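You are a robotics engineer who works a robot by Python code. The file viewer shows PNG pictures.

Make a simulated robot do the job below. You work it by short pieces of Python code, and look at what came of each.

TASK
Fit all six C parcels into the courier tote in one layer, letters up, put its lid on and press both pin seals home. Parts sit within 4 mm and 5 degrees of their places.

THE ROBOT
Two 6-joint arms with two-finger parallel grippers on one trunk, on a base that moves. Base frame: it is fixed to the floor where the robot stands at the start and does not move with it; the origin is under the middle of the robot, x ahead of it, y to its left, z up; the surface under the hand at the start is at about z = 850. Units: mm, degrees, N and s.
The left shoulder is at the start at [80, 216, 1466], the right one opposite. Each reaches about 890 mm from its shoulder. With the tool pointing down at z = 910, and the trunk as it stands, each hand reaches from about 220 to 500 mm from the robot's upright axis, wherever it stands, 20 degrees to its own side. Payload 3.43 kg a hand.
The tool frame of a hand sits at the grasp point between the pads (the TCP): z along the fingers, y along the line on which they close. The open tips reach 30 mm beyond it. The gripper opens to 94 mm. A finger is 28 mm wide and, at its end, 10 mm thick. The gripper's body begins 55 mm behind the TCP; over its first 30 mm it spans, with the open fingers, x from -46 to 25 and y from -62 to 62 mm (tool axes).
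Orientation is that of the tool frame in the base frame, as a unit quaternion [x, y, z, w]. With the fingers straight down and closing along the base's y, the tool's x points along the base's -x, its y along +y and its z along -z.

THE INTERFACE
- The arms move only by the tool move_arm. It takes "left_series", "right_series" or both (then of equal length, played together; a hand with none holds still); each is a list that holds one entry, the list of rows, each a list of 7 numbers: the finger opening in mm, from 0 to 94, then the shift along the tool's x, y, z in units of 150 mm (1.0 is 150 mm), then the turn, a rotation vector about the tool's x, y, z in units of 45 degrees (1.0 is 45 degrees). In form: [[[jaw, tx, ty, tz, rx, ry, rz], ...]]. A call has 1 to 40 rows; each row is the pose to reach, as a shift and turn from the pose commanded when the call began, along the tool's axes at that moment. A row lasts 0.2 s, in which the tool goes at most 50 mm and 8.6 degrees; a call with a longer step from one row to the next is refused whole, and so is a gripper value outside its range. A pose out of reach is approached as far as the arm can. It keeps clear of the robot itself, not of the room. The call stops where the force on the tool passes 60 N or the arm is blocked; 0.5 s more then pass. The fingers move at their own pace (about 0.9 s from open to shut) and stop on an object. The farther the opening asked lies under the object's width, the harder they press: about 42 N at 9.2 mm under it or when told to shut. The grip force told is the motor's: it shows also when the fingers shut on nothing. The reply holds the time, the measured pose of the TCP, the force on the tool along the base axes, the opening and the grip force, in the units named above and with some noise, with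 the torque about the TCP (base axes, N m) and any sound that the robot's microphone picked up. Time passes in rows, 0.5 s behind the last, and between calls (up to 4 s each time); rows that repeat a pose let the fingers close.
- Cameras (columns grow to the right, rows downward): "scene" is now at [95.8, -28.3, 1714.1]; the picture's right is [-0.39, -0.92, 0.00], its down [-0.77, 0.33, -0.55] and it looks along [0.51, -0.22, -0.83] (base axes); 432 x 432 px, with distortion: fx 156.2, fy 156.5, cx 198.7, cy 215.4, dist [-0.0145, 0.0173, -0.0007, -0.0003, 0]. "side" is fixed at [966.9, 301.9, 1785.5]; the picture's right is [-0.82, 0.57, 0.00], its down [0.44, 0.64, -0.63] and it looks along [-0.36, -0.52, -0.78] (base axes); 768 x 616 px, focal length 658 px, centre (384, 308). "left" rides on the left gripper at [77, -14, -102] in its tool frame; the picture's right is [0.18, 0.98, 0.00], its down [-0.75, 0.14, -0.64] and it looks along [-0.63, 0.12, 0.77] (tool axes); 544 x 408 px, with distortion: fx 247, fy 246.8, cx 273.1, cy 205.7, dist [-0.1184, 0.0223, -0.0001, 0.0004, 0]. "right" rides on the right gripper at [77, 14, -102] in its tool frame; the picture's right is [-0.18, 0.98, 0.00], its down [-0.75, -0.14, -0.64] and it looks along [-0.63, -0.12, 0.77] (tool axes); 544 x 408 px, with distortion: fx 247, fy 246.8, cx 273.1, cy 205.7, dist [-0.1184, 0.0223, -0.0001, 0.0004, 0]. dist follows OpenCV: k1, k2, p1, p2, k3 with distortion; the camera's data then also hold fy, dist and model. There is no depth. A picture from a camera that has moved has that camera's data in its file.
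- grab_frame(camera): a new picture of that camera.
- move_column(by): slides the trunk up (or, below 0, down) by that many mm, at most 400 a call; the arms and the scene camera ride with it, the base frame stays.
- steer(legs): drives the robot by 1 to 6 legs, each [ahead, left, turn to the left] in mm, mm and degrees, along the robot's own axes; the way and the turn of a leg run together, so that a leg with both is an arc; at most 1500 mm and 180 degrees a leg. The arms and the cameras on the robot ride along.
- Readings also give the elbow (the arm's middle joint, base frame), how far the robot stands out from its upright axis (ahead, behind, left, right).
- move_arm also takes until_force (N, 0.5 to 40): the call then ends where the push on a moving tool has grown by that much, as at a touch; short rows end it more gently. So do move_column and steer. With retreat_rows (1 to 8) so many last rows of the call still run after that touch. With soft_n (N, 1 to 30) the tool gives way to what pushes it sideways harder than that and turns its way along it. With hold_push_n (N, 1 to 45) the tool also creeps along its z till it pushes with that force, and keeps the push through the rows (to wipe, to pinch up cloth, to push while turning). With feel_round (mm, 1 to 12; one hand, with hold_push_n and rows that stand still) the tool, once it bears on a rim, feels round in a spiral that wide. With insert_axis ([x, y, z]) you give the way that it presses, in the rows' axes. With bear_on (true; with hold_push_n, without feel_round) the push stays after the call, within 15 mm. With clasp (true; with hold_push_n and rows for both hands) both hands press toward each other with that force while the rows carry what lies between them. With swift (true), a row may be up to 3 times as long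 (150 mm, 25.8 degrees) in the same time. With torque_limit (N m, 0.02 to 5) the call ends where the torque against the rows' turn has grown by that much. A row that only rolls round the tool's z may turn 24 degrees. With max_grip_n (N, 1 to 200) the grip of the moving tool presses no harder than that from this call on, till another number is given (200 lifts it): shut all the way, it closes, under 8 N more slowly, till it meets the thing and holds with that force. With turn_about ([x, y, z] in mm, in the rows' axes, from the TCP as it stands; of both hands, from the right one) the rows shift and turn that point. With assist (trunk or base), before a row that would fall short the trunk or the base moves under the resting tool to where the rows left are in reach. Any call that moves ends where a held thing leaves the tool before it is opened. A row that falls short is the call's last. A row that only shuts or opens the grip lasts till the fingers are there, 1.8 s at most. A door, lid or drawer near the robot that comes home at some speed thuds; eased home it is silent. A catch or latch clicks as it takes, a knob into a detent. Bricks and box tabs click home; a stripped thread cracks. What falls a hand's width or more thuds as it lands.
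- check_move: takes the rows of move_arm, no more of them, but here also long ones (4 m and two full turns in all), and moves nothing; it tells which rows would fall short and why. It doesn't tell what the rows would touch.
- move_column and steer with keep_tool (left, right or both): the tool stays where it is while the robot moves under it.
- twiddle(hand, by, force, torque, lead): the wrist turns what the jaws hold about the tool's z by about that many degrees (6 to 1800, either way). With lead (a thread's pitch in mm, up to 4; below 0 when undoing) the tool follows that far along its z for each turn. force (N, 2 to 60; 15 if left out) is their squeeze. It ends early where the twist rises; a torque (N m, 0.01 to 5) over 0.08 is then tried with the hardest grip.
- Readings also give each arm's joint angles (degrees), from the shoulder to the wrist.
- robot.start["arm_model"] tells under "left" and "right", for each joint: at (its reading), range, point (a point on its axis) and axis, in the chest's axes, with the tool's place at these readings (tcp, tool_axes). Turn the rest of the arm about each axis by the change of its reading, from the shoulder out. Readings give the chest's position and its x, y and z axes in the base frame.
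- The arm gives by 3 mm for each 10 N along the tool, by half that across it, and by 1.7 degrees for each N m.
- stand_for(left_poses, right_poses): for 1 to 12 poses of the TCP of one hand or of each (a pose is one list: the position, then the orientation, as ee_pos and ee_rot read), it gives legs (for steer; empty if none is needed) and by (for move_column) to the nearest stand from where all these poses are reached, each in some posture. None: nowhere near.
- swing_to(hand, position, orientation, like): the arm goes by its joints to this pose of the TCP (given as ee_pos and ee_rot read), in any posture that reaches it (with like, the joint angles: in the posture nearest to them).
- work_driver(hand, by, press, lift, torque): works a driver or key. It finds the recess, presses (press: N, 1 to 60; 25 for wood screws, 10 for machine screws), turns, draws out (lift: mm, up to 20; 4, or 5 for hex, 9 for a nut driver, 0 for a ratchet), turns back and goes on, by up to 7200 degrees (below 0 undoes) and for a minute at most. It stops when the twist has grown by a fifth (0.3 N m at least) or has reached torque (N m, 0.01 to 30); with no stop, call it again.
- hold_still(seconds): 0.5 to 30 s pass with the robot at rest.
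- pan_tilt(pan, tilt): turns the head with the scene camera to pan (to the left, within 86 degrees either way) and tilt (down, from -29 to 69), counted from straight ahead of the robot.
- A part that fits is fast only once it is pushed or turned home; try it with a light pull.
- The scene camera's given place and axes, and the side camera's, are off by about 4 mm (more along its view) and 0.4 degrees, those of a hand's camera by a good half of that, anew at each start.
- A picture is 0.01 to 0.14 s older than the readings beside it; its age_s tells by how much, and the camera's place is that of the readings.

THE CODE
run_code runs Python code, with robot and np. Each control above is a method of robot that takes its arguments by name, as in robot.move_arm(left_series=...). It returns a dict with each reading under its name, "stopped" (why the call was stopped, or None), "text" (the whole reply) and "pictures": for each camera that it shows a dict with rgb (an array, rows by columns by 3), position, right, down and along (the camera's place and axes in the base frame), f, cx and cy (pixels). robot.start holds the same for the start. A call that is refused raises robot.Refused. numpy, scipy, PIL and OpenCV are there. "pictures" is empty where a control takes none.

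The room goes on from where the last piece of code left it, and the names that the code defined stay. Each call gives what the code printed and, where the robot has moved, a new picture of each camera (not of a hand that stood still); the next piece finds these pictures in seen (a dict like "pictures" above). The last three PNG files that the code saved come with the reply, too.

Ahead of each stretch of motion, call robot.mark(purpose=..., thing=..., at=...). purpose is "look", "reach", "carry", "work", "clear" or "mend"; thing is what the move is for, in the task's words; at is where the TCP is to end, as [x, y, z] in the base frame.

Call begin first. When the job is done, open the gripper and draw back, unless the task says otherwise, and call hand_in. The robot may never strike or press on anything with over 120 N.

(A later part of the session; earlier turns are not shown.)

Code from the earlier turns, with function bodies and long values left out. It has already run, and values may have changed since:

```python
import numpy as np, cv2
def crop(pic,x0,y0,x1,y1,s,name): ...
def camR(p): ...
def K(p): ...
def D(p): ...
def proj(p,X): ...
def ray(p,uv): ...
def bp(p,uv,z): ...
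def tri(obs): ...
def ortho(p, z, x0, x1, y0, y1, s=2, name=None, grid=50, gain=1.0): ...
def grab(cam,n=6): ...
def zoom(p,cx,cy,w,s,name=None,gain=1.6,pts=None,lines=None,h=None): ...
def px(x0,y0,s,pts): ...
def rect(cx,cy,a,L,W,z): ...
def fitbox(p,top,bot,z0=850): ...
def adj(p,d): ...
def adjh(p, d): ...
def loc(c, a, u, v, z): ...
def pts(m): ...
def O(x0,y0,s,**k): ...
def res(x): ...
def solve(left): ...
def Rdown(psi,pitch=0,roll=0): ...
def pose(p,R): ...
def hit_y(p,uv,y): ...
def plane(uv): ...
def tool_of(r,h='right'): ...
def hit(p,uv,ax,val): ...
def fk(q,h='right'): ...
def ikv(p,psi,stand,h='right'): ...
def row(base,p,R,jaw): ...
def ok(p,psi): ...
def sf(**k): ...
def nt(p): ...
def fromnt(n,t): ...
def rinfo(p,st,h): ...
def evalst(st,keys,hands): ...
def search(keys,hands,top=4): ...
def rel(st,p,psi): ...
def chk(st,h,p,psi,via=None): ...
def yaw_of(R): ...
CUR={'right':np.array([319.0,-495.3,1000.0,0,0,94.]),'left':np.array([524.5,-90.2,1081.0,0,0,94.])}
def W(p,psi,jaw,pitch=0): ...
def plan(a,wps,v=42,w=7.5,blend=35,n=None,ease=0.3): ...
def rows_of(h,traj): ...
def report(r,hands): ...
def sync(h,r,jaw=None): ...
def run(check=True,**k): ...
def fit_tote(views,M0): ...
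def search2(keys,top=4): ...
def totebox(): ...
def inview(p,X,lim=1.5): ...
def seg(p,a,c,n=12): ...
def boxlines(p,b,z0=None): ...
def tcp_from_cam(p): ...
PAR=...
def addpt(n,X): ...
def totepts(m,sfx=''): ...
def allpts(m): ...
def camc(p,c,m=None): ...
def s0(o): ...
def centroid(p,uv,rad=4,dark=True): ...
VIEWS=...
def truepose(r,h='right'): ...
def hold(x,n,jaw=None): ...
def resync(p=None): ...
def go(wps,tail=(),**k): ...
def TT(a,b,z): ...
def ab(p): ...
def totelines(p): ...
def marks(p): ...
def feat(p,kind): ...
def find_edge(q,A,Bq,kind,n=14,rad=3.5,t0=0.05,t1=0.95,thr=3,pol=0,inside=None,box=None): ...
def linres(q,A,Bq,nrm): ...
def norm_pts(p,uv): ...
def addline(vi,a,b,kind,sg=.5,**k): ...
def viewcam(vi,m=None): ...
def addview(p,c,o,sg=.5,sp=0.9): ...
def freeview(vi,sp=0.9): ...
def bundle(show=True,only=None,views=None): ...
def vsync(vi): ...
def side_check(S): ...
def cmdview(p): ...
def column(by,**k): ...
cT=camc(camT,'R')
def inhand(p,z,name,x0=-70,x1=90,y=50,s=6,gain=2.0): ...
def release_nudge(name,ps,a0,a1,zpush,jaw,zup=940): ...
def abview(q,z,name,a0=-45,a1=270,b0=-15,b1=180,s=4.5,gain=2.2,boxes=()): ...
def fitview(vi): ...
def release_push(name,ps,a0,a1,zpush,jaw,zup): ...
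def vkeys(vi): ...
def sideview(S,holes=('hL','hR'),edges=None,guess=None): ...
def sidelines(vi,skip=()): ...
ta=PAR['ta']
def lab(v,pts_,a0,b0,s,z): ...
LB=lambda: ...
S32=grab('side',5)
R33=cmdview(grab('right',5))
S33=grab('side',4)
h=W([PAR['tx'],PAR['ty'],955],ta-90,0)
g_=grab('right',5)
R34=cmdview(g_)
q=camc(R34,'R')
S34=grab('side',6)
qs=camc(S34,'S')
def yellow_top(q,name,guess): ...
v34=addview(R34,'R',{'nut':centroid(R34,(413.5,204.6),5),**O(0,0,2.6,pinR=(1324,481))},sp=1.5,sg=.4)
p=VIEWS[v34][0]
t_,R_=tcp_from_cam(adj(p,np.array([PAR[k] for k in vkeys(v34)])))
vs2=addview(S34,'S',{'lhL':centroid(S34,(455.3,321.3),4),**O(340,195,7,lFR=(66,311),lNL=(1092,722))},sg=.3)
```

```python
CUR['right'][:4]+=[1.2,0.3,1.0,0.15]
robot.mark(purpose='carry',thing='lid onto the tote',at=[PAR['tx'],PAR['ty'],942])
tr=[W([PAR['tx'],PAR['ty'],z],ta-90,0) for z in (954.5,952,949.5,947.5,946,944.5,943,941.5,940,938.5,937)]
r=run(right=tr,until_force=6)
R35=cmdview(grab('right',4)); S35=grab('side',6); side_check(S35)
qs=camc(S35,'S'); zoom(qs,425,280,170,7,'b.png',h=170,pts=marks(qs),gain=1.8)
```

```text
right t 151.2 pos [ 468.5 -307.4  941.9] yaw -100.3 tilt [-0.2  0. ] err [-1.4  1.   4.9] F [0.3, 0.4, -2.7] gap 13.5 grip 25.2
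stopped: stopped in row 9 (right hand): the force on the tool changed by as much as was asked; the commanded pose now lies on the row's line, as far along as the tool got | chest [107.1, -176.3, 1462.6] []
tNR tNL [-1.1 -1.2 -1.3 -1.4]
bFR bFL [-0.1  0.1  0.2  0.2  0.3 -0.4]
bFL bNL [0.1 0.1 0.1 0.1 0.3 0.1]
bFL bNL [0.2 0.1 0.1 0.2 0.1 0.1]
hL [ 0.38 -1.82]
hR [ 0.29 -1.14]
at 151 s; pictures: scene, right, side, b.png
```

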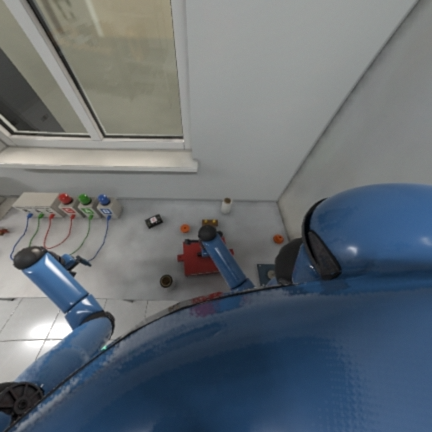

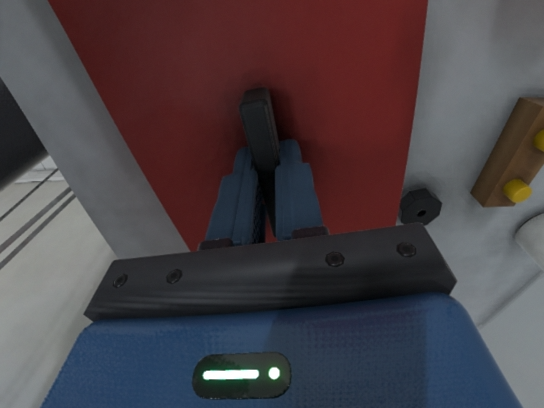

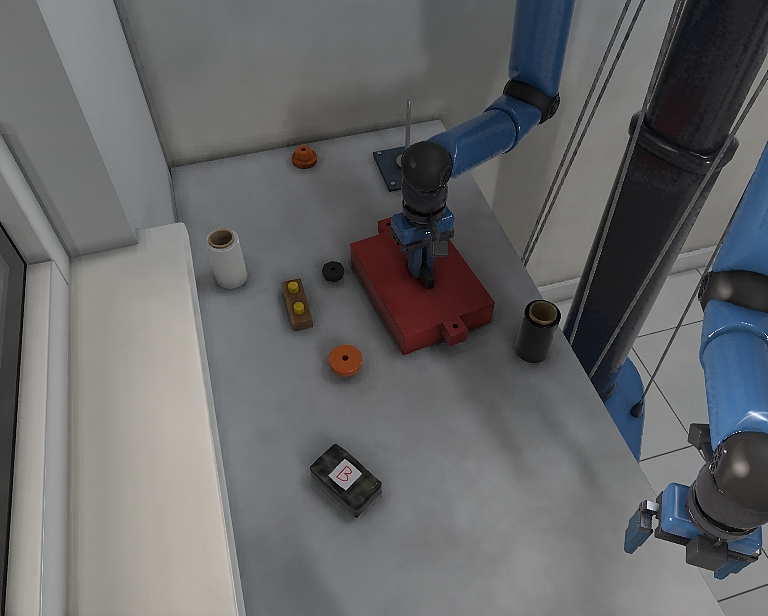

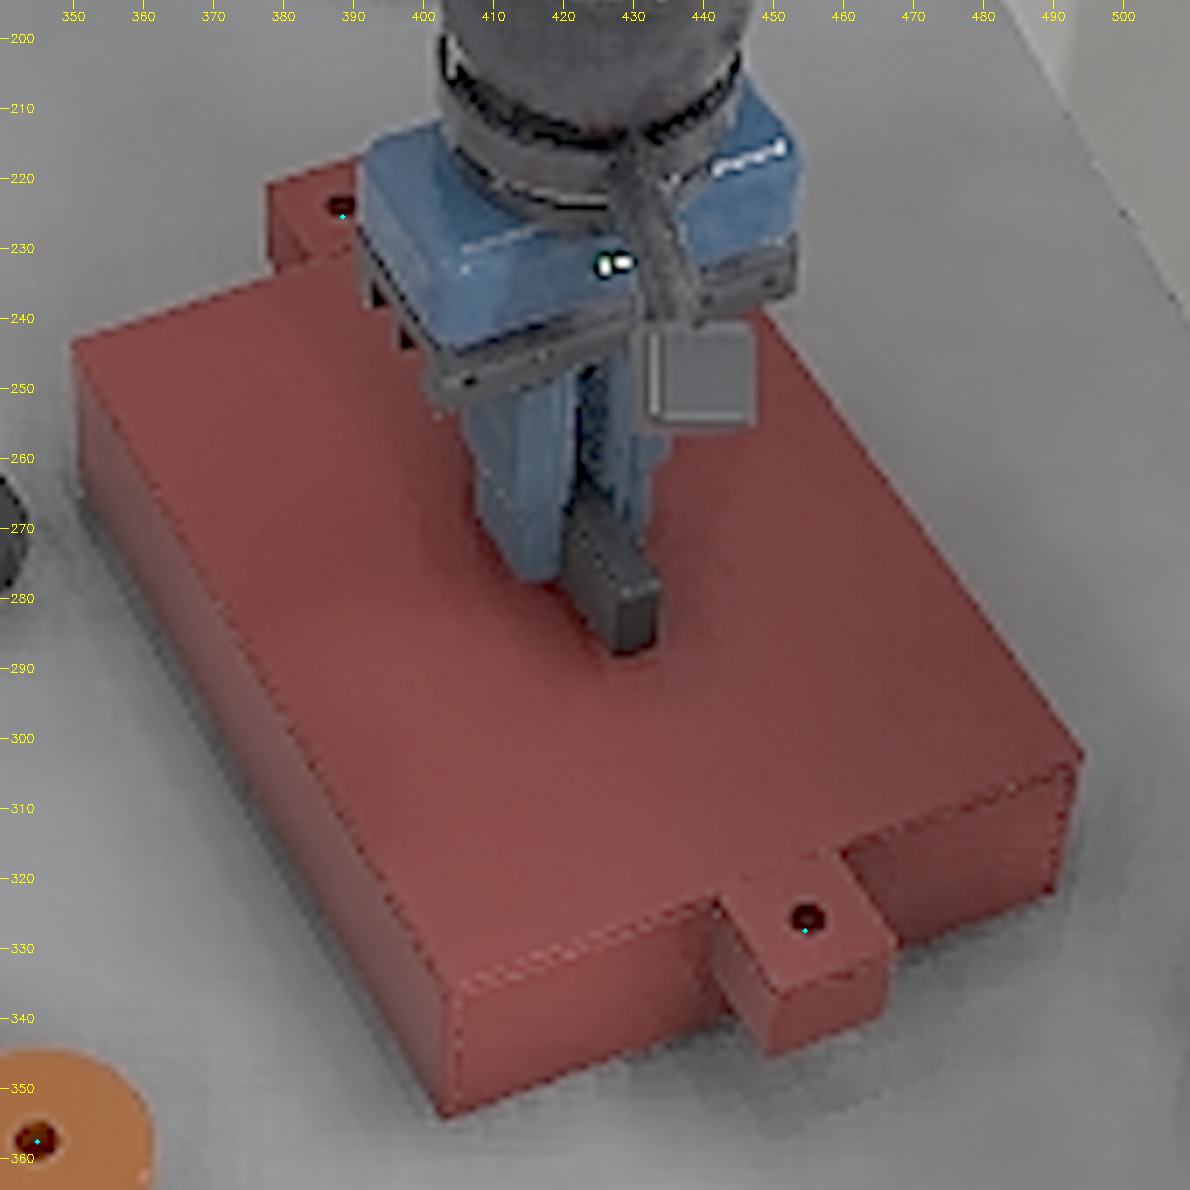

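```python
qs=camc(S35,'S'); Q=allpts(PAR); zr=PAR['z0']+PAR['H']
lug={k:bp(qs,centroid(S32,centroid(S32,proj(qs,Q[k])[0],4),4),zr)[0] for k in('hL','hR')}
for zl in (905.5,906.3,907):
    print(zl,[np.round(ab(bp(qs,centroid(S35,g0,rad),zl)[0])-ab(lug[k]),1) for k,g0,rad in(('hL',(454.9,325.6),4),('hR',(388.2,223.7),3))])
print('lug holes ab',{k:np.round(ab(v),1) for k,v in lug.items()})
v35=addview(R35,'R',{'nut':centroid(R35,(421.5,213),5)},sp=1.0,sg=.4); fitview(v35)
print(tcp_from_cam(adj(R35,np.array([PAR[k] for k in vkeys(v35)])))[0],PAR['tx'],PAR['ty'])
zoom(qs,455,325,50,20,'a.png',h=45,gain=1.8); zoom(qs,375,235,60,18,'b.png',h=45,gain=1.8)
```

```text
905.5 [array([1.4, 1.9]), array([0.7, 0.9])]
906.3 [array([0.9, 1.6]), array([-0. ,  0.6])]
907 [array([0.5, 1.3]), array([-0.7,  0.3])]
lug holes ab {'hL': array([-20.2,  82.1]), 'hR': array([247.1,  82.5])}
V28_0 0.95(0.6), V28_1 -0.14(0.8), V28_2 0.57(0.8), V28_3 -0.02(0.1), V28_4 -0.03(0.1), V28_5 0.03(0.1)
rms 0.6712914977324235 []
[ 469.53842482 -307.58951098  942.48084826] 469.933265068632 -308.4106181785693
at 151 s; pictures: a.png, b.png
```

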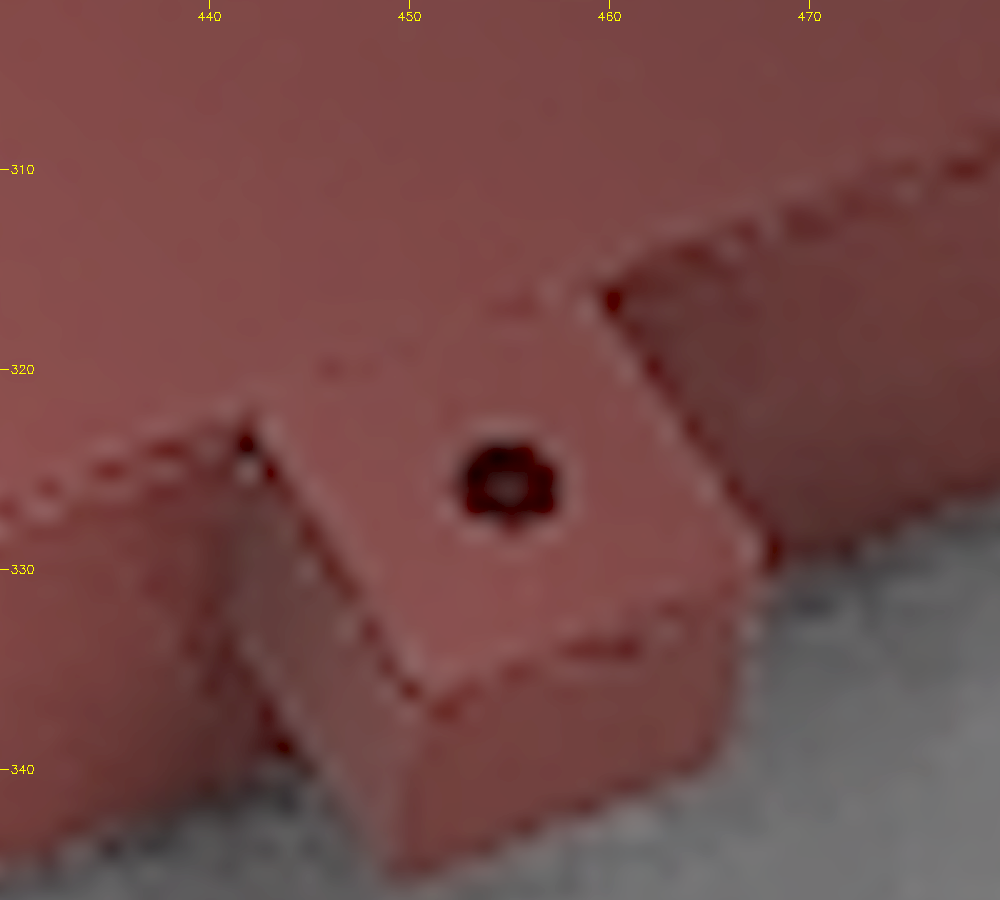

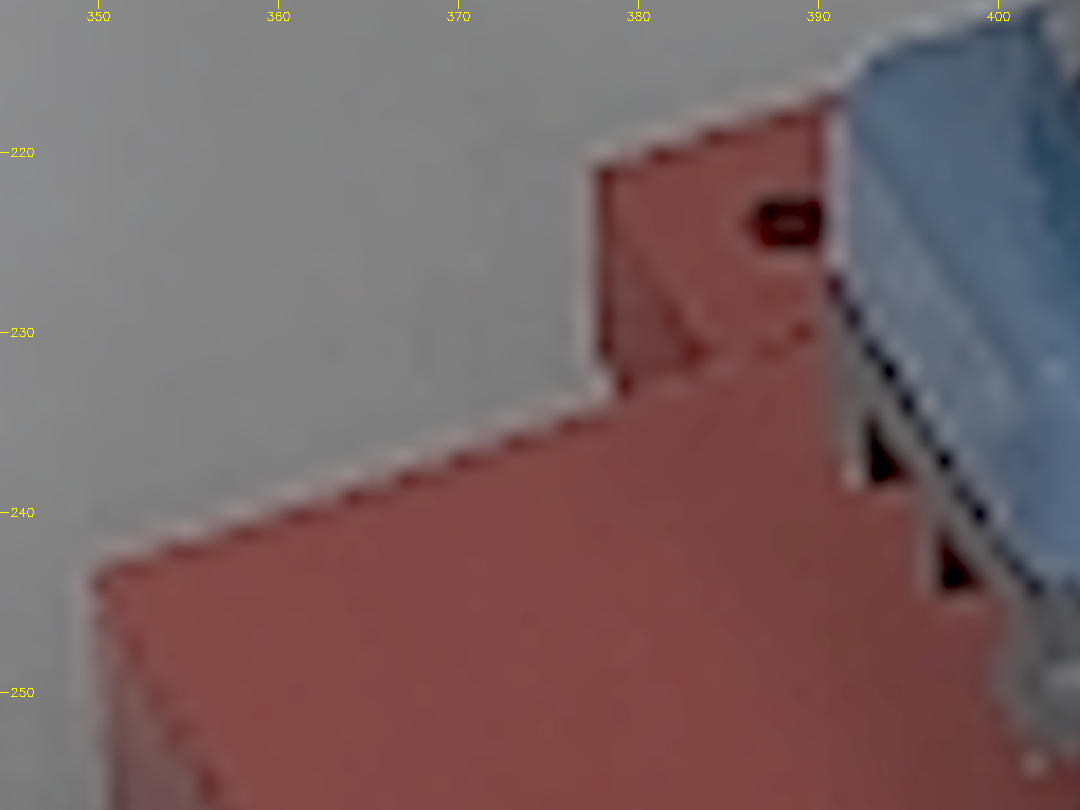

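```python
c=CUR['right'].copy(); ev=np.array([np.cos(np.radians(ta)),np.sin(np.radians(ta))])
p1=W(np.r_[c[:2]+0.8*ev,c[2]-0.2],c[3]-0.2,0); p2=p1.copy(); p2[2]-=1.3
robot.mark(purpose='carry',thing='lid onto the tote',at=list(p2[:3]))
r=run(right=[p1,p2,p2])
robot.mark(purpose='clear',thing='lid',at=list(p2[:3]))
r=go([],tail=hold(CUR['right'],1,40))
S36=grab('side',6); qs=camc(S36,'S'); side_check(S36)
for zl in (905.3,906):
    print(zl,[np.round(ab(bp(qs,centroid(S36,g0,rad),zl)[0])-ab(lug[k]),1) for k,g0,rad in(('hL',(454.9,325.8),4),('hR',(388.2,223.9),3))])
zoom(qs,425,280,170,7,'b.png',h=170,pts=marks(qs),gain=1.8)
```

```text
right t 151.9 pos [ 468.4 -307.   941.8] yaw -100.7 tilt [-0.1 -0.2] err [-0.9  0.5  1.4] F [0.2, -1.1, 3.4] gap 13.5 grip 25.3
stopped: None | chest [106.6, -176.4, 1462.8] []
right t 153.1 pos [ 469.  -307.   941.7] yaw -100.7 tilt [-0.2 -0.1] err [-0.3  0.5  1.3] F [-0.7, 0.3, 0.3] gap 39.5 grip 0.1
stopped: None | chest [106.9, -176.3, 1462.7] ['left_mean force: [-0.12, -0.19, -0.1]', 'right_mean force: [-0.13, 0.04, -0.32]']
tNR tNL [-0.9 -0.8 -0.7 -0.6]
bFR bFL [-0.   0.2  0.2  0.2  0.3 -0.6]
bFL bNL [0.1 0.1 0.1 0.2 0.3 0.1]
bFL bNL [0.2 0.1 0.1 0.2 0.2 0.1]
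hL [-0.46 -1.06]
hR [ 0.64 -1.04]
905.3 [array([ 0.7, -0. ]), array([0.9, 1.6])]
906 [array([ 0.3, -0.3]), array([0.3, 1.3])]
at 153 s; pictures: scene, right, side, b.png
```

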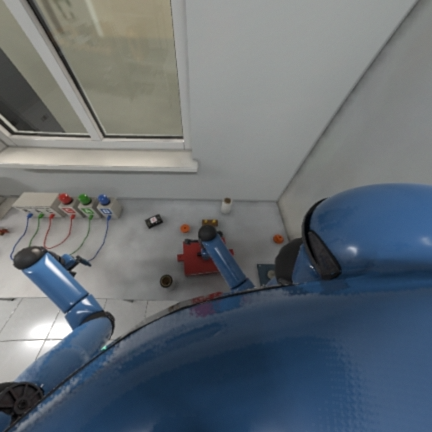

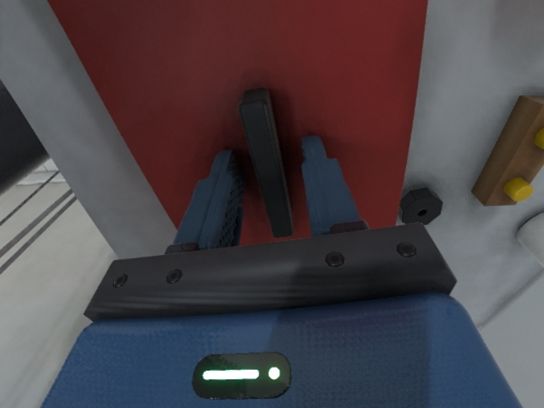

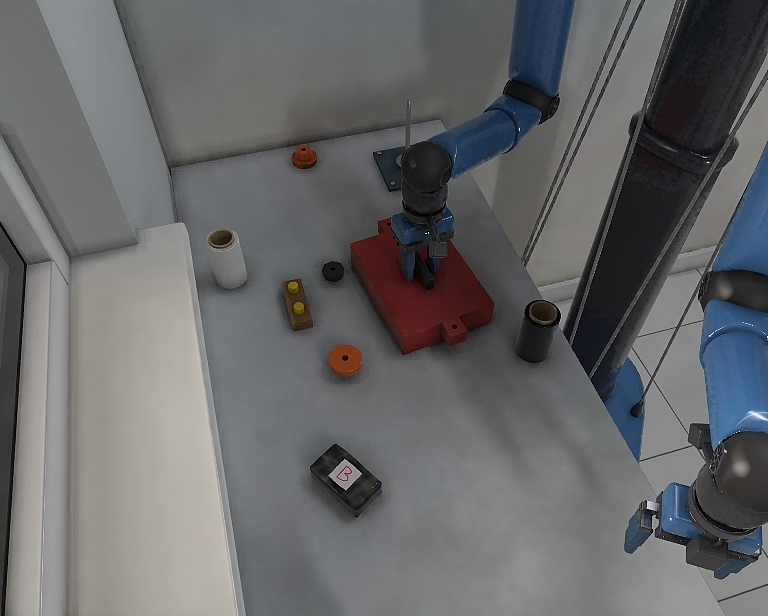

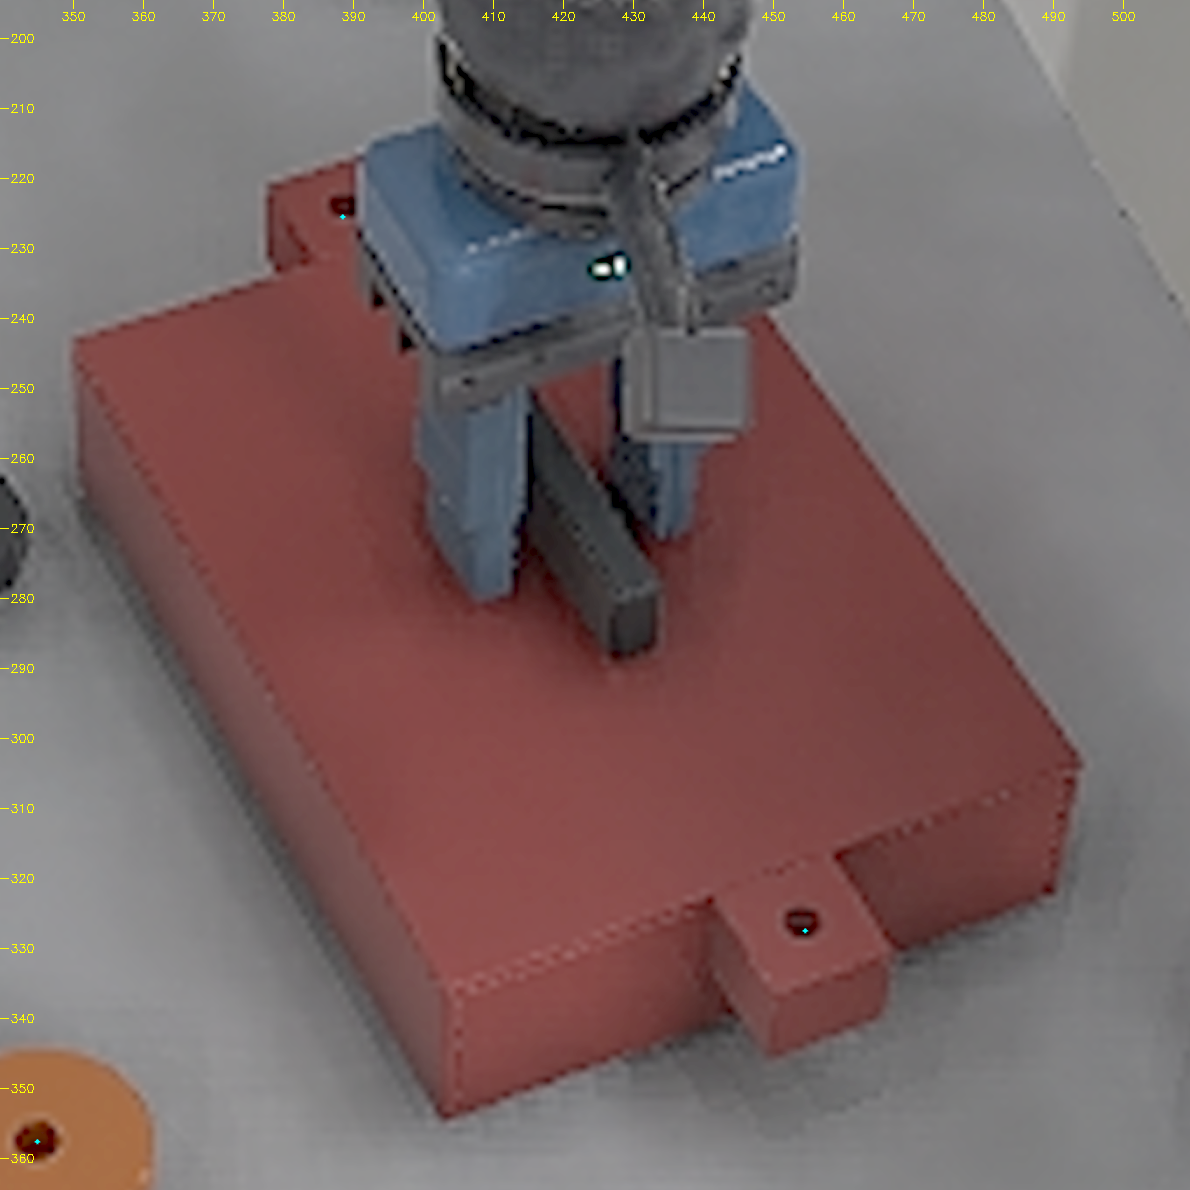

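```python
Q=allpts(PAR); c=CUR['right'].copy()
h=W(np.r_[Q['pinR'][:2],925],-15,36)
robot.mark(purpose='reach',thing='first pin seal',at=list(np.r_[Q['pinR'][:2],907]))
r=go([W(np.r_[c[:2],980],c[3],40),W(np.r_[Q['pinR'][:2]+[-12,6],965],-20,36),h],blend=[14,35],tail=hold(h,1))
g_=grab('right',5); print(np.round(tcp_from_cam(g_)[0]-CUR['right'][:3],1)); R37=cmdview(g_); q=camc(R37,'R')
def circ(X,rad,n=40): t=np.linspace(0,2*np.pi,n); return np.array(X)+np.c_[rad*np.cos(t),rad*np.sin(t),0*t]
zoom(q,300,130,200,6.5,'a.png',h=150,gain=1.5,pts=marks(q),lines=[proj(q,circ(Q[k]+[0,0,dz],9)) for k in('pinR','pinL') for dz in(0,-12)])
S37=grab('side',6); qs=camc(S37,'S'); zoom(qs,425,280,170,7,'b.png',h=170,pts=marks(qs),gain=1.8)
print([np.round(ab(bp(qs,centroid(S37,g0,rad),905.7)[0])-ab(lug[k]),1) for k,g0,rad in(('hL',(454.4,326),4),('hR',(388.4,224),4))])
```

```text
right t 156.6 pos [ 662.4 -429.9  925.5] yaw -15.1 tilt [-0.1 -0.1] err [-1.9 -2.7  0.5] F [-0.7, 0.0, 0.0] gap 36.3 grip 0.1
stopped: None | chest [106.8, -176.2, 1462.7] []
[-1.1 -1.4  1.6]
[array([ 0.5, -0.2]), array([0.6, 1.4])]
at 157 s; pictures: scene, right, side, a.png, b.png
```

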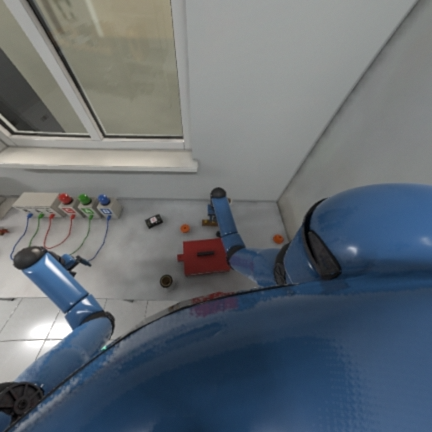

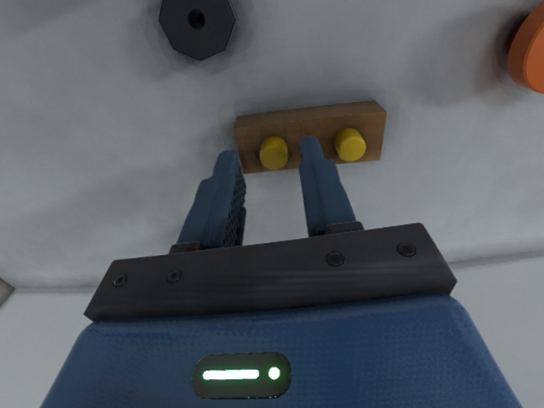

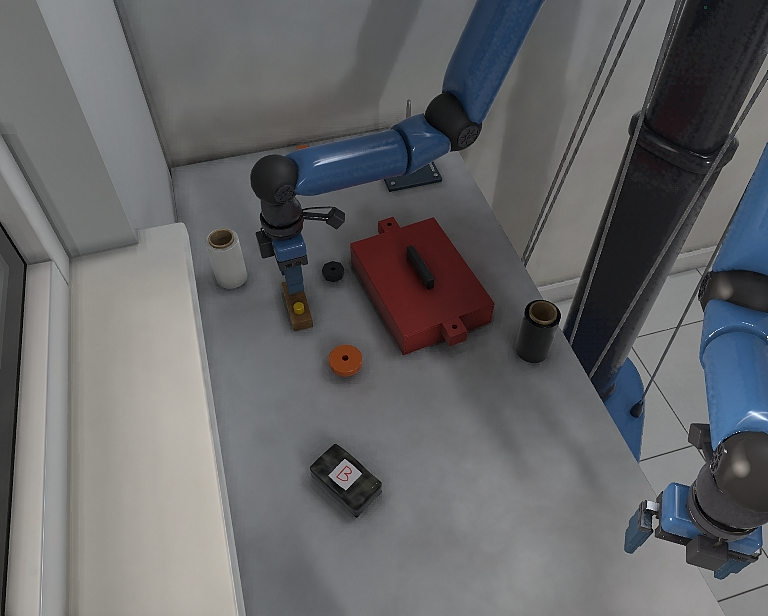

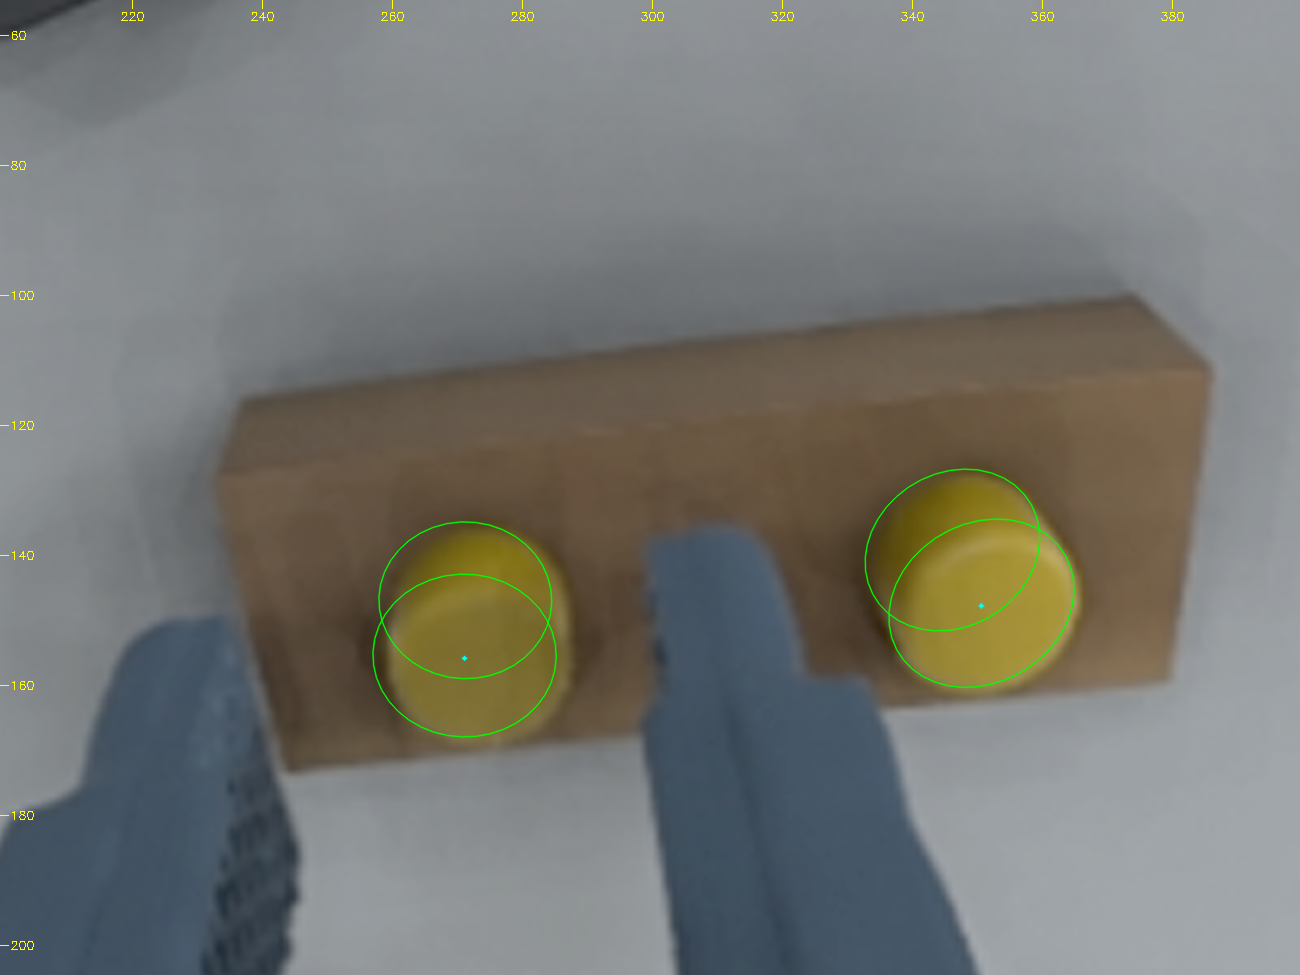

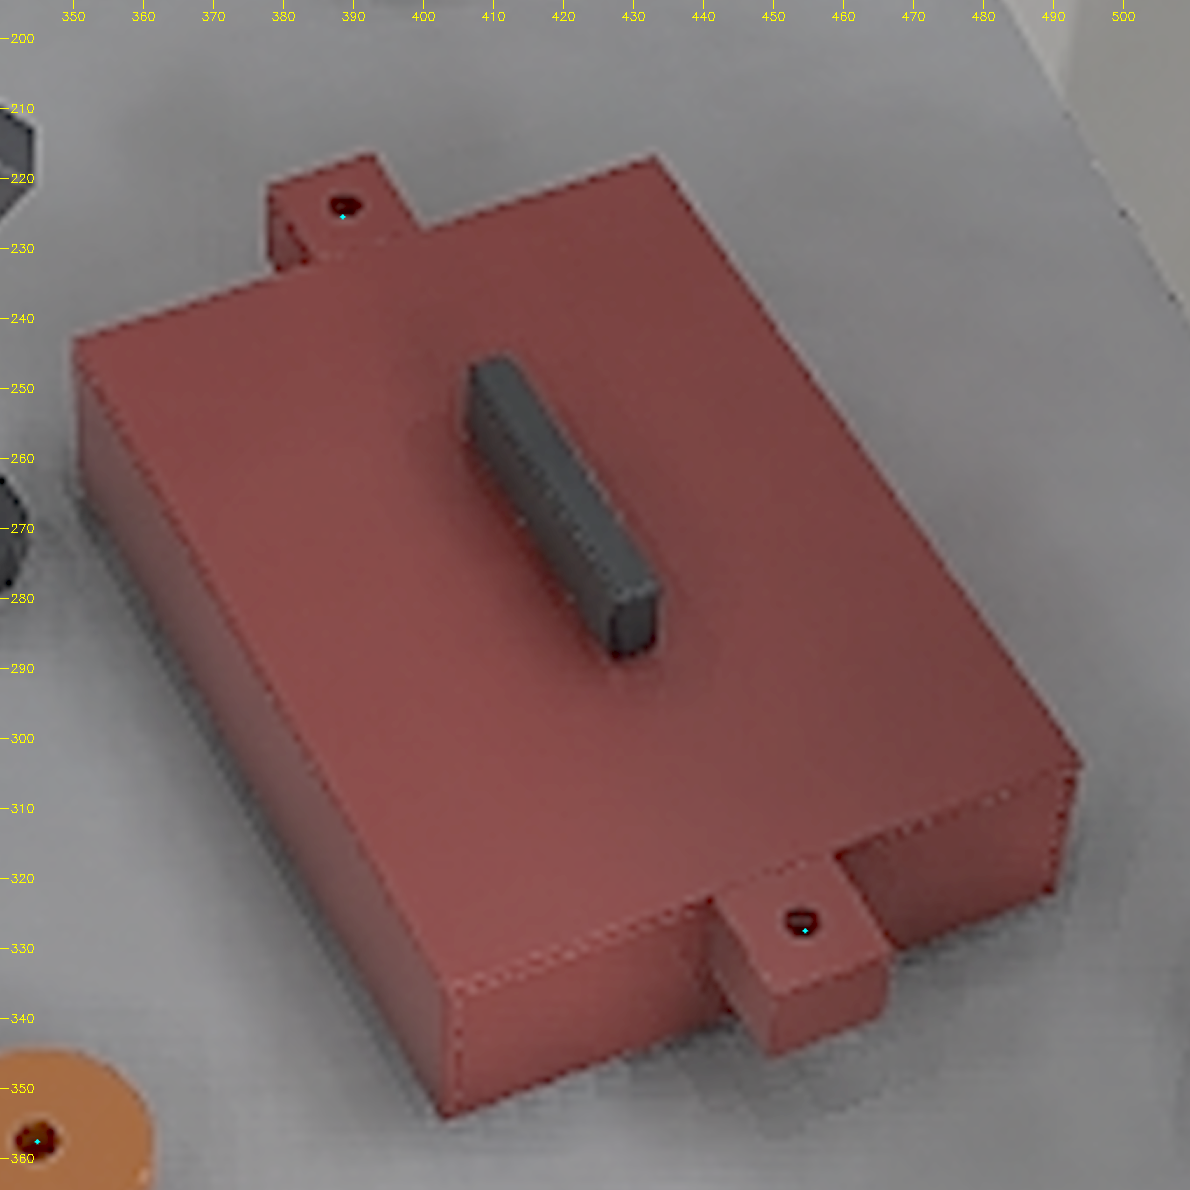

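```python
import inspect
import dis
R38=grab('right',8); S38=grab('side',8)
from PIL import Image
Image.fromarray(np.clip(R38['rgb'].astype(float)*1.5,0,255).astype(np.uint8)).resize((1088,816),Image.BICUBIC).save('r38.png')
Image.fromarray(np.clip(S38['rgb'].astype(float)*1.3,0,255).astype(np.uint8)).save('s38.png')
print(VIEWS[-1].keys() if isinstance(VIEWS[-1],dict) else [type(x) for x in VIEWS[-1]])
v=VIEWS[-1]
print([ (x if not isinstance(x,dict) else {k:(val if k not in('rgb',) else None) for k,val in x.items()}) for x in v])
dis.dis(vsync)
dis.dis(addview)
```

```text
[<class 'dict'>, <class 'str'>, <class 'dict'>, <class 'float'>]
[{'position': array([ 496.53517204, -234.23389358, 1043.5       ]), 'right': array([ 9.34011355e-01, -3.57243319e-01,  8.77585433e-06]), 'down': array([-0.27407198, -0.71654445,  0.6414426 ]), 'along': array([-0.22914479, -0.59911707, -0.76717103]), 'f': 247.0, 'cx': 273.1, 'cy': 205.7, 'fy': 246.8, 'dist': array([-1.184e-01,  2.230e-02, -1.000e-04,  4.000e-04,  0.000e+00]), 'model': 'radial', 'age_s': 0.041, 'rgb': None, 'r': {'stopped': None, 'text': 'taken', 'taken': ''}}, 'R', {'nut': array([421.26970809, 212.9479112 ])}, 0.4]
   2           RESUME                   0

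   3           LOAD_GLOBAL              0 (VIEWS)
               LOAD_FAST                0 (vi)
               BINARY_SUBSCR
               LOAD_CONST               1 (0)
               BINARY_SUBSCR
               STORE_FAST               1 (p)
               LOAD_GLOBAL              3 (adj + NULL)
               LOAD_FAST                1 (p)
               LOAD_GLOBAL              4 (np)
               LOAD_ATTR                7 (array + NULL|self)
               LOAD_GLOBAL              9 (range + NULL)
               LOAD_CONST               2 (6)
               CALL                     1
               GET_ITER
               LOAD_FAST_AND_CLEAR      2 (i)
               SWAP                     2
       L1:     BUILD_LIST               0
               SWAP                     2
               GET_ITER
       L2:     FOR_ITER                16 (to L3)
               STORE_FAST               2 (i)
               LOAD_GLOBAL             10 (PAR)
               LOAD_CONST               3 ('V%d_%d')
               LOAD_FAST_LOAD_FAST      2 (vi, i)
               BUILD_TUPLE              2
               BINARY_OP                6 (%)
               BINARY_SUBSCR
               LIST_APPEND              2
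               JUMP_BACKWARD           18 (to L2)
       L3:     END_FOR
               POP_TOP
       L4:     SWAP                     2
               STORE_FAST               2 (i)
               CALL                     1
               CALL                     2
               STORE_FAST               3 (q)
               LOAD_GLOBAL             13 (resync + NULL)
               LOAD_FAST                3 (q)
               CALL                     1
               POP_TOP
               LOAD_GLOBAL             15 (print + NULL)
               LOAD_CONST               4 ('ab')
               LOAD_GLOBAL              4 (np)
               LOAD_ATTR               17 (round + NULL|self)
               LOAD_GLOBAL             19 (ab + NULL)
               LOAD_GLOBAL             20 (CUR)
               LOAD_CONST               5 ('right')
               BINARY_SUBSCR
               LOAD_CONST               0 (None)
               LOAD_CONST               6 (3)
               BINARY_SLICE
               CALL                     1
               LOAD_CONST               7 (1)
               CALL                     2
               CALL                     2
               POP_TOP
               RETURN_CONST             0 (None)

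  --   L5:     SWAP                     2
               POP_TOP

   3           SWAP                     2
               STORE_FAST               2 (i)
               RERAISE                  0
ExceptionTable:
  L1 to L4 -> L5 [7]
 34           RESUME                   0

 35           LOAD_GLOBAL              0 (VIEWS)
              LOAD_ATTR                3 (append + NULL|self)
              LOAD_FAST_LOAD_FAST      1 (p, c)
              LOAD_FAST_LOAD_FAST     35 (o, sg)
              BUILD_TUPLE              4
              CALL                     1
              POP_TOP
              LOAD_GLOBAL              5 (len + NULL)
              LOAD_GLOBAL              0 (VIEWS)
              CALL                     1
              LOAD_CONST               1 (1)
              BINARY_OP               10 (-)
              STORE_FAST               5 (vi)

 36           LOAD_FAST                1 (c)
              LOAD_CONST               2 ('S')
              COMPARE_OP             119 (bool(!=))
              POP_JUMP_IF_FALSE       11 (to L1)
              LOAD_GLOBAL              7 (freeview + NULL)
              LOAD_FAST_LOAD_FAST     84 (vi, sp)
              CALL                     2
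              POP_TOP

 37   L1:     LOAD_FAST                5 (vi)
              RETURN_VALUE
at 157 s; pictures: r38.png, s38.png
```

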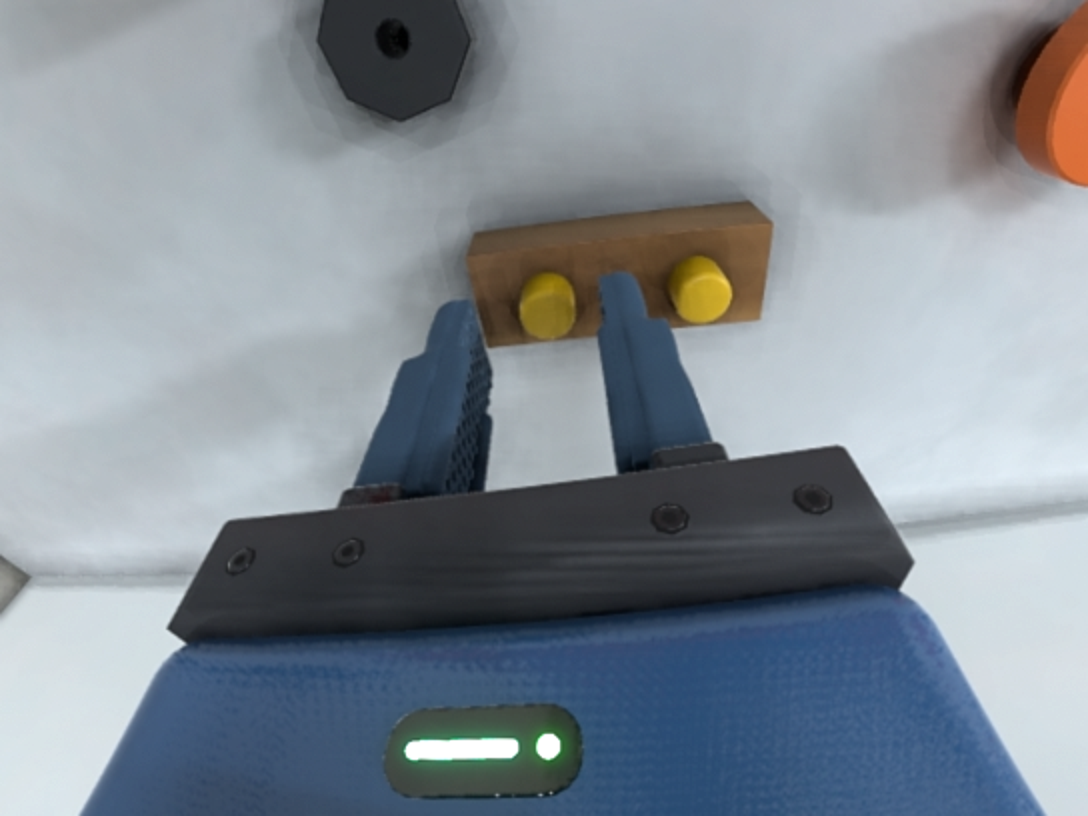

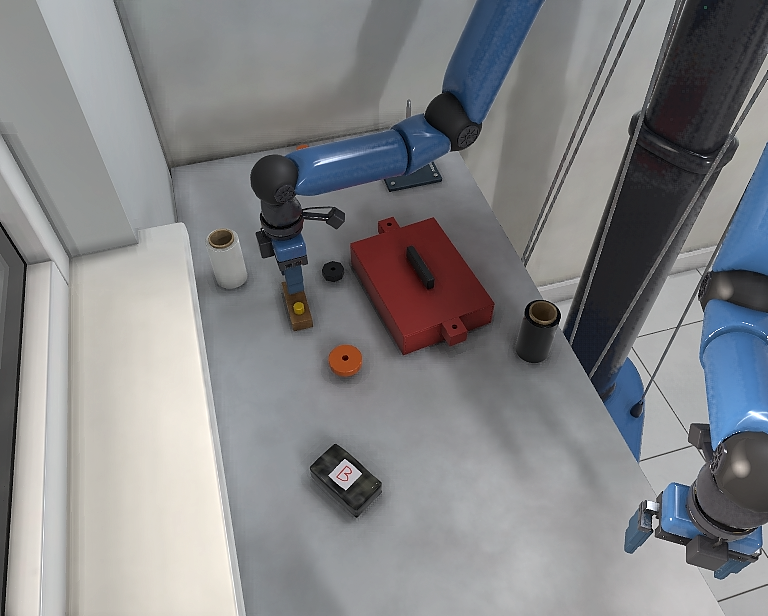

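```python
q=camc(cmdview(R38),'R')
P=allpts(PAR)
for k in ['pinR','pinL','nut']:
    print(k,P[k],proj(q,P[k]))
zoom(R38,273,155,50,16,'z1.png',gain=1.5,lines=None,pts=list(proj(q,circ(P['pinR'],9,24))))
zoom(R38,351,146,50,16,'z2.png',gain=1.5,pts=list(proj(q,circ(P['pinL'],9,24))))
zoom(R38,197,25,50,16,'z3.png',gain=3,pts=list(proj(q,P['nut'])))
```

```text
pinR [ 664.2536923  -427.21561935  885.20546768] [[270.97501359 155.76478794]]
pinL [ 680.11354253 -379.39598692  885.69871613] [[350.49354896 147.72175866]]
nut [ 578.35186879 -431.59212483  871.70496525] [[192.06216293  17.58134221]]
at 157 s; pictures: z1.png, z2.png, z3.png
```

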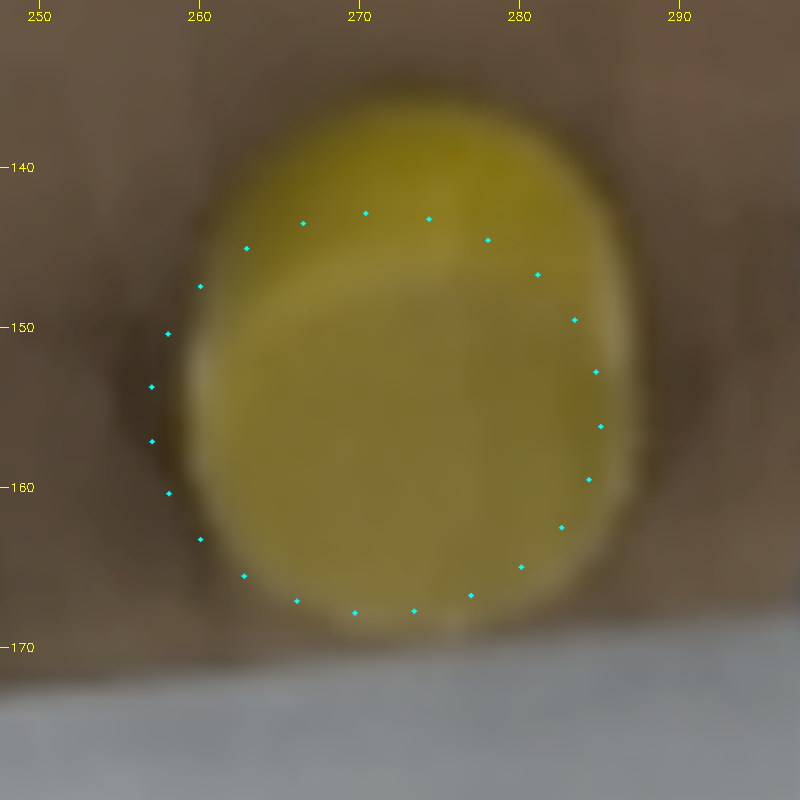

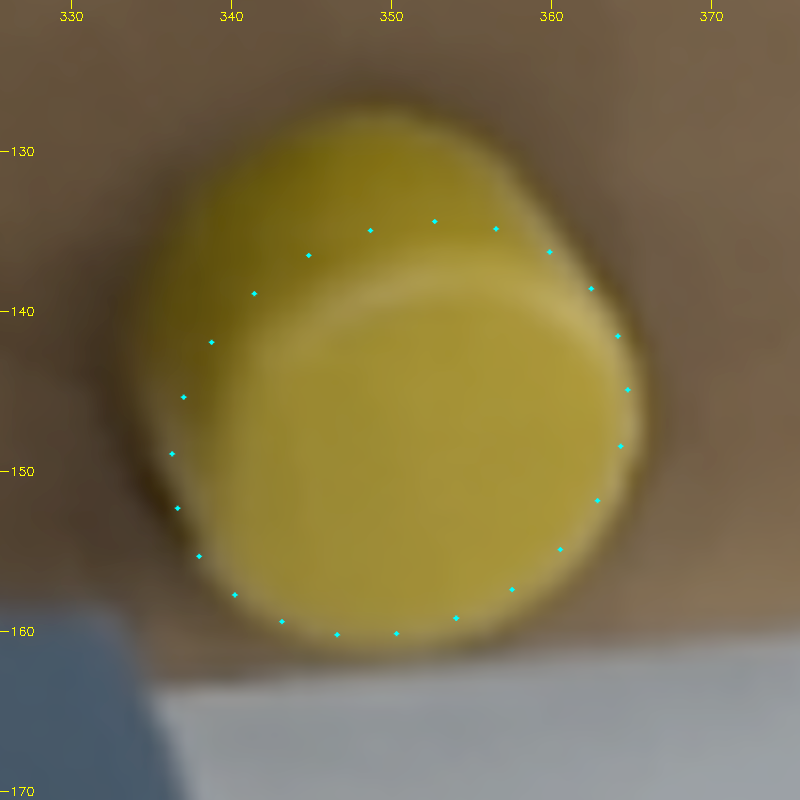

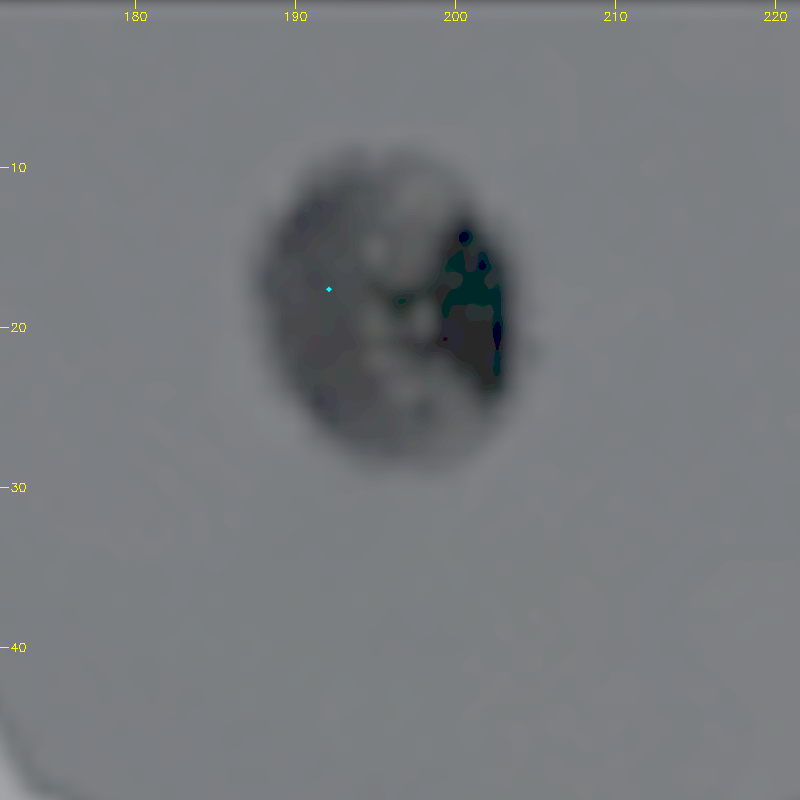

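```python
pk={k:PAR[k] for k in PAR if k.startswith(('pinR','pinL','nut'))}
v38=addview(cmdview(R38),'R',{'pinR':np.array([273.4,157.0]),'pinL':np.array([351.8,148.8]),'nut':np.array([195.9,18.9])},sg=0.4,sp=1.5)
fitview(v38)
print([round(PAR[k],3) for k in vkeys(v38)])
q=viewcam(v38)
for k in ['pinR','pinL','nut']: print(k,proj(q,P[k]))
c0=CUR['right'].copy()
vsync(v38)
print(c0,CUR['right'])
print({k:round(PAR[k]-pk[k],3) for k in pk})
# pin in tool frame
print(cT)
```

```text
V29_0 -1.47(0.3), V29_1 -1.00(0.3), V29_2 0.57(0.5), V29_3 -0.02(0.1), V29_4 0.02(0.1), V29_5 0.08(0.1)
rms 0.677871591190722 []
[np.float64(-1.465), np.float64(-1.001), np.float64(0.57), np.float64(-0.017), np.float64(0.019), np.float64(0.075)]
pinR [[273.30948084 156.60764616]]
pinL [[352.31198979 148.7711738 ]]
nut [[195.57777195  19.24517242]]
true [ 662.8 -428.2  925.6] yaw -14.92 tilt [-0.02 -0.02] diff [-1.5 -0.9  0.6] 0.08
ab [ 196.6 -128.5]
[ 664.2536923  -427.21561935  925.          -15.            0.
   36.        ] [ 662.7998534  -428.15333162  925.55623287  -14.92467264    0.
   36.        ]
{'nut.x': np.float64(0.0), 'nut.y': np.float64(0.0), 'nut.z': np.float64(0.0), 'pinR.x': np.float64(0.0), 'pinR.y': np.float64(0.0), 'pinR.z': np.float64(0.0), 'pinL.x': np.float64(0.0), 'pinL.y': np.float64(0.0), 'pinL.z': np.float64(0.0)}
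{'position': array([  74.76615766,   15.30535866, -100.76723488]), 'right': array([-1.84378820e-01,  9.82855196e-01, -3.36816068e-04]), 'down': array([-0.75271684, -0.14142633, -0.6429743 ]), 'along': array([-0.63199826, -0.11829732,  0.76588768]), 'f': 247.0, 'cx': 273.1, 'cy': 205.7, 'fy': 246.8, 'dist': array([-1.184e-01,  2.230e-02, -1.000e-04,  4.000e-04,  0.000e+00]), 'model': 'radial', 'age_s': 0.041, 'rgb': array([[[145, 153, 159],
        [145, 152, 158],
        [144, 152, 157],
        ...,
        [120, 125, 128],
        [120, 125, 129],
        [120, 126, 129]],

       [[144, 151, 156],
        [142, 149, 155],
        [141, 149, 154],
        ...,
        [120, 125, 129],
        [120, 125, 129],
        [120, 125, 128]],

       [[143, 150, 155],
        [143, 149, 155],
        [141, 148, 154],
        ...,
        [120, 124, 128],
        [119, 124, 128],
        [119, 124, 127]],

       ...,

       [[141, 147, 146],
        [142, 148, 147],
        [142, 148, 147],
        ...,
        [147, 154, 157],
        [148, 154, 157],
        [148, 154, 157]],

       [[142, 148, 147],
        [142, 148, 148],
        [143, 148, 148],
        ...,
        [148, 154, 157],
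        [148, 154, 157],
        [148, 154, 157]],

       [[143, 148, 148],
        [143, 148, 148],
        [143, 148, 147],
        ...,
        [148, 153, 157],
        [148, 154, 157],
        [148, 154, 157]]], shape=(408, 544, 3), dtype=uint8), 'r': {'stopped': None, 'text': 'taken', 'taken': ''}}
at 157 s; pictures: none, as the robot has not moved
```

```python
pR=P['pinR']
robot.mark(purpose='reach',thing='first pin seal',at=[float(pR[0]),float(pR[1]),906.5])
tgt=W([pR[0],pR[1],906.5],-15,36)
r=go([W([pR[0],pR[1],918],-15,36),tgt],tail=hold(tgt,1),v=10,blend=4)
R39=grab('right',8); S39=grab('side',6)
q=camc(cmdview(R39),'R')
zoom(R39,268,128,70,12,'z1.png',gain=1.5,pts=list(proj(q,circ(P['pinR'],9,24))))
zoom(S39,297,300,70,12,'z2.png',gain=1.5)
```

```text
right t 157.6 pos [ 666.2 -427.5  905.2] yaw -15.2 tilt [-0.1 -0.1] err [ 1.9 -0.3 -1.3] F [0.0, -0.6, -0.2] gap 36.3 grip 0.1
stopped: None | chest [106.9, -176.5, 1462.7] []
at 158 s; pictures: scene, right, side, z1.png, z2.png
```

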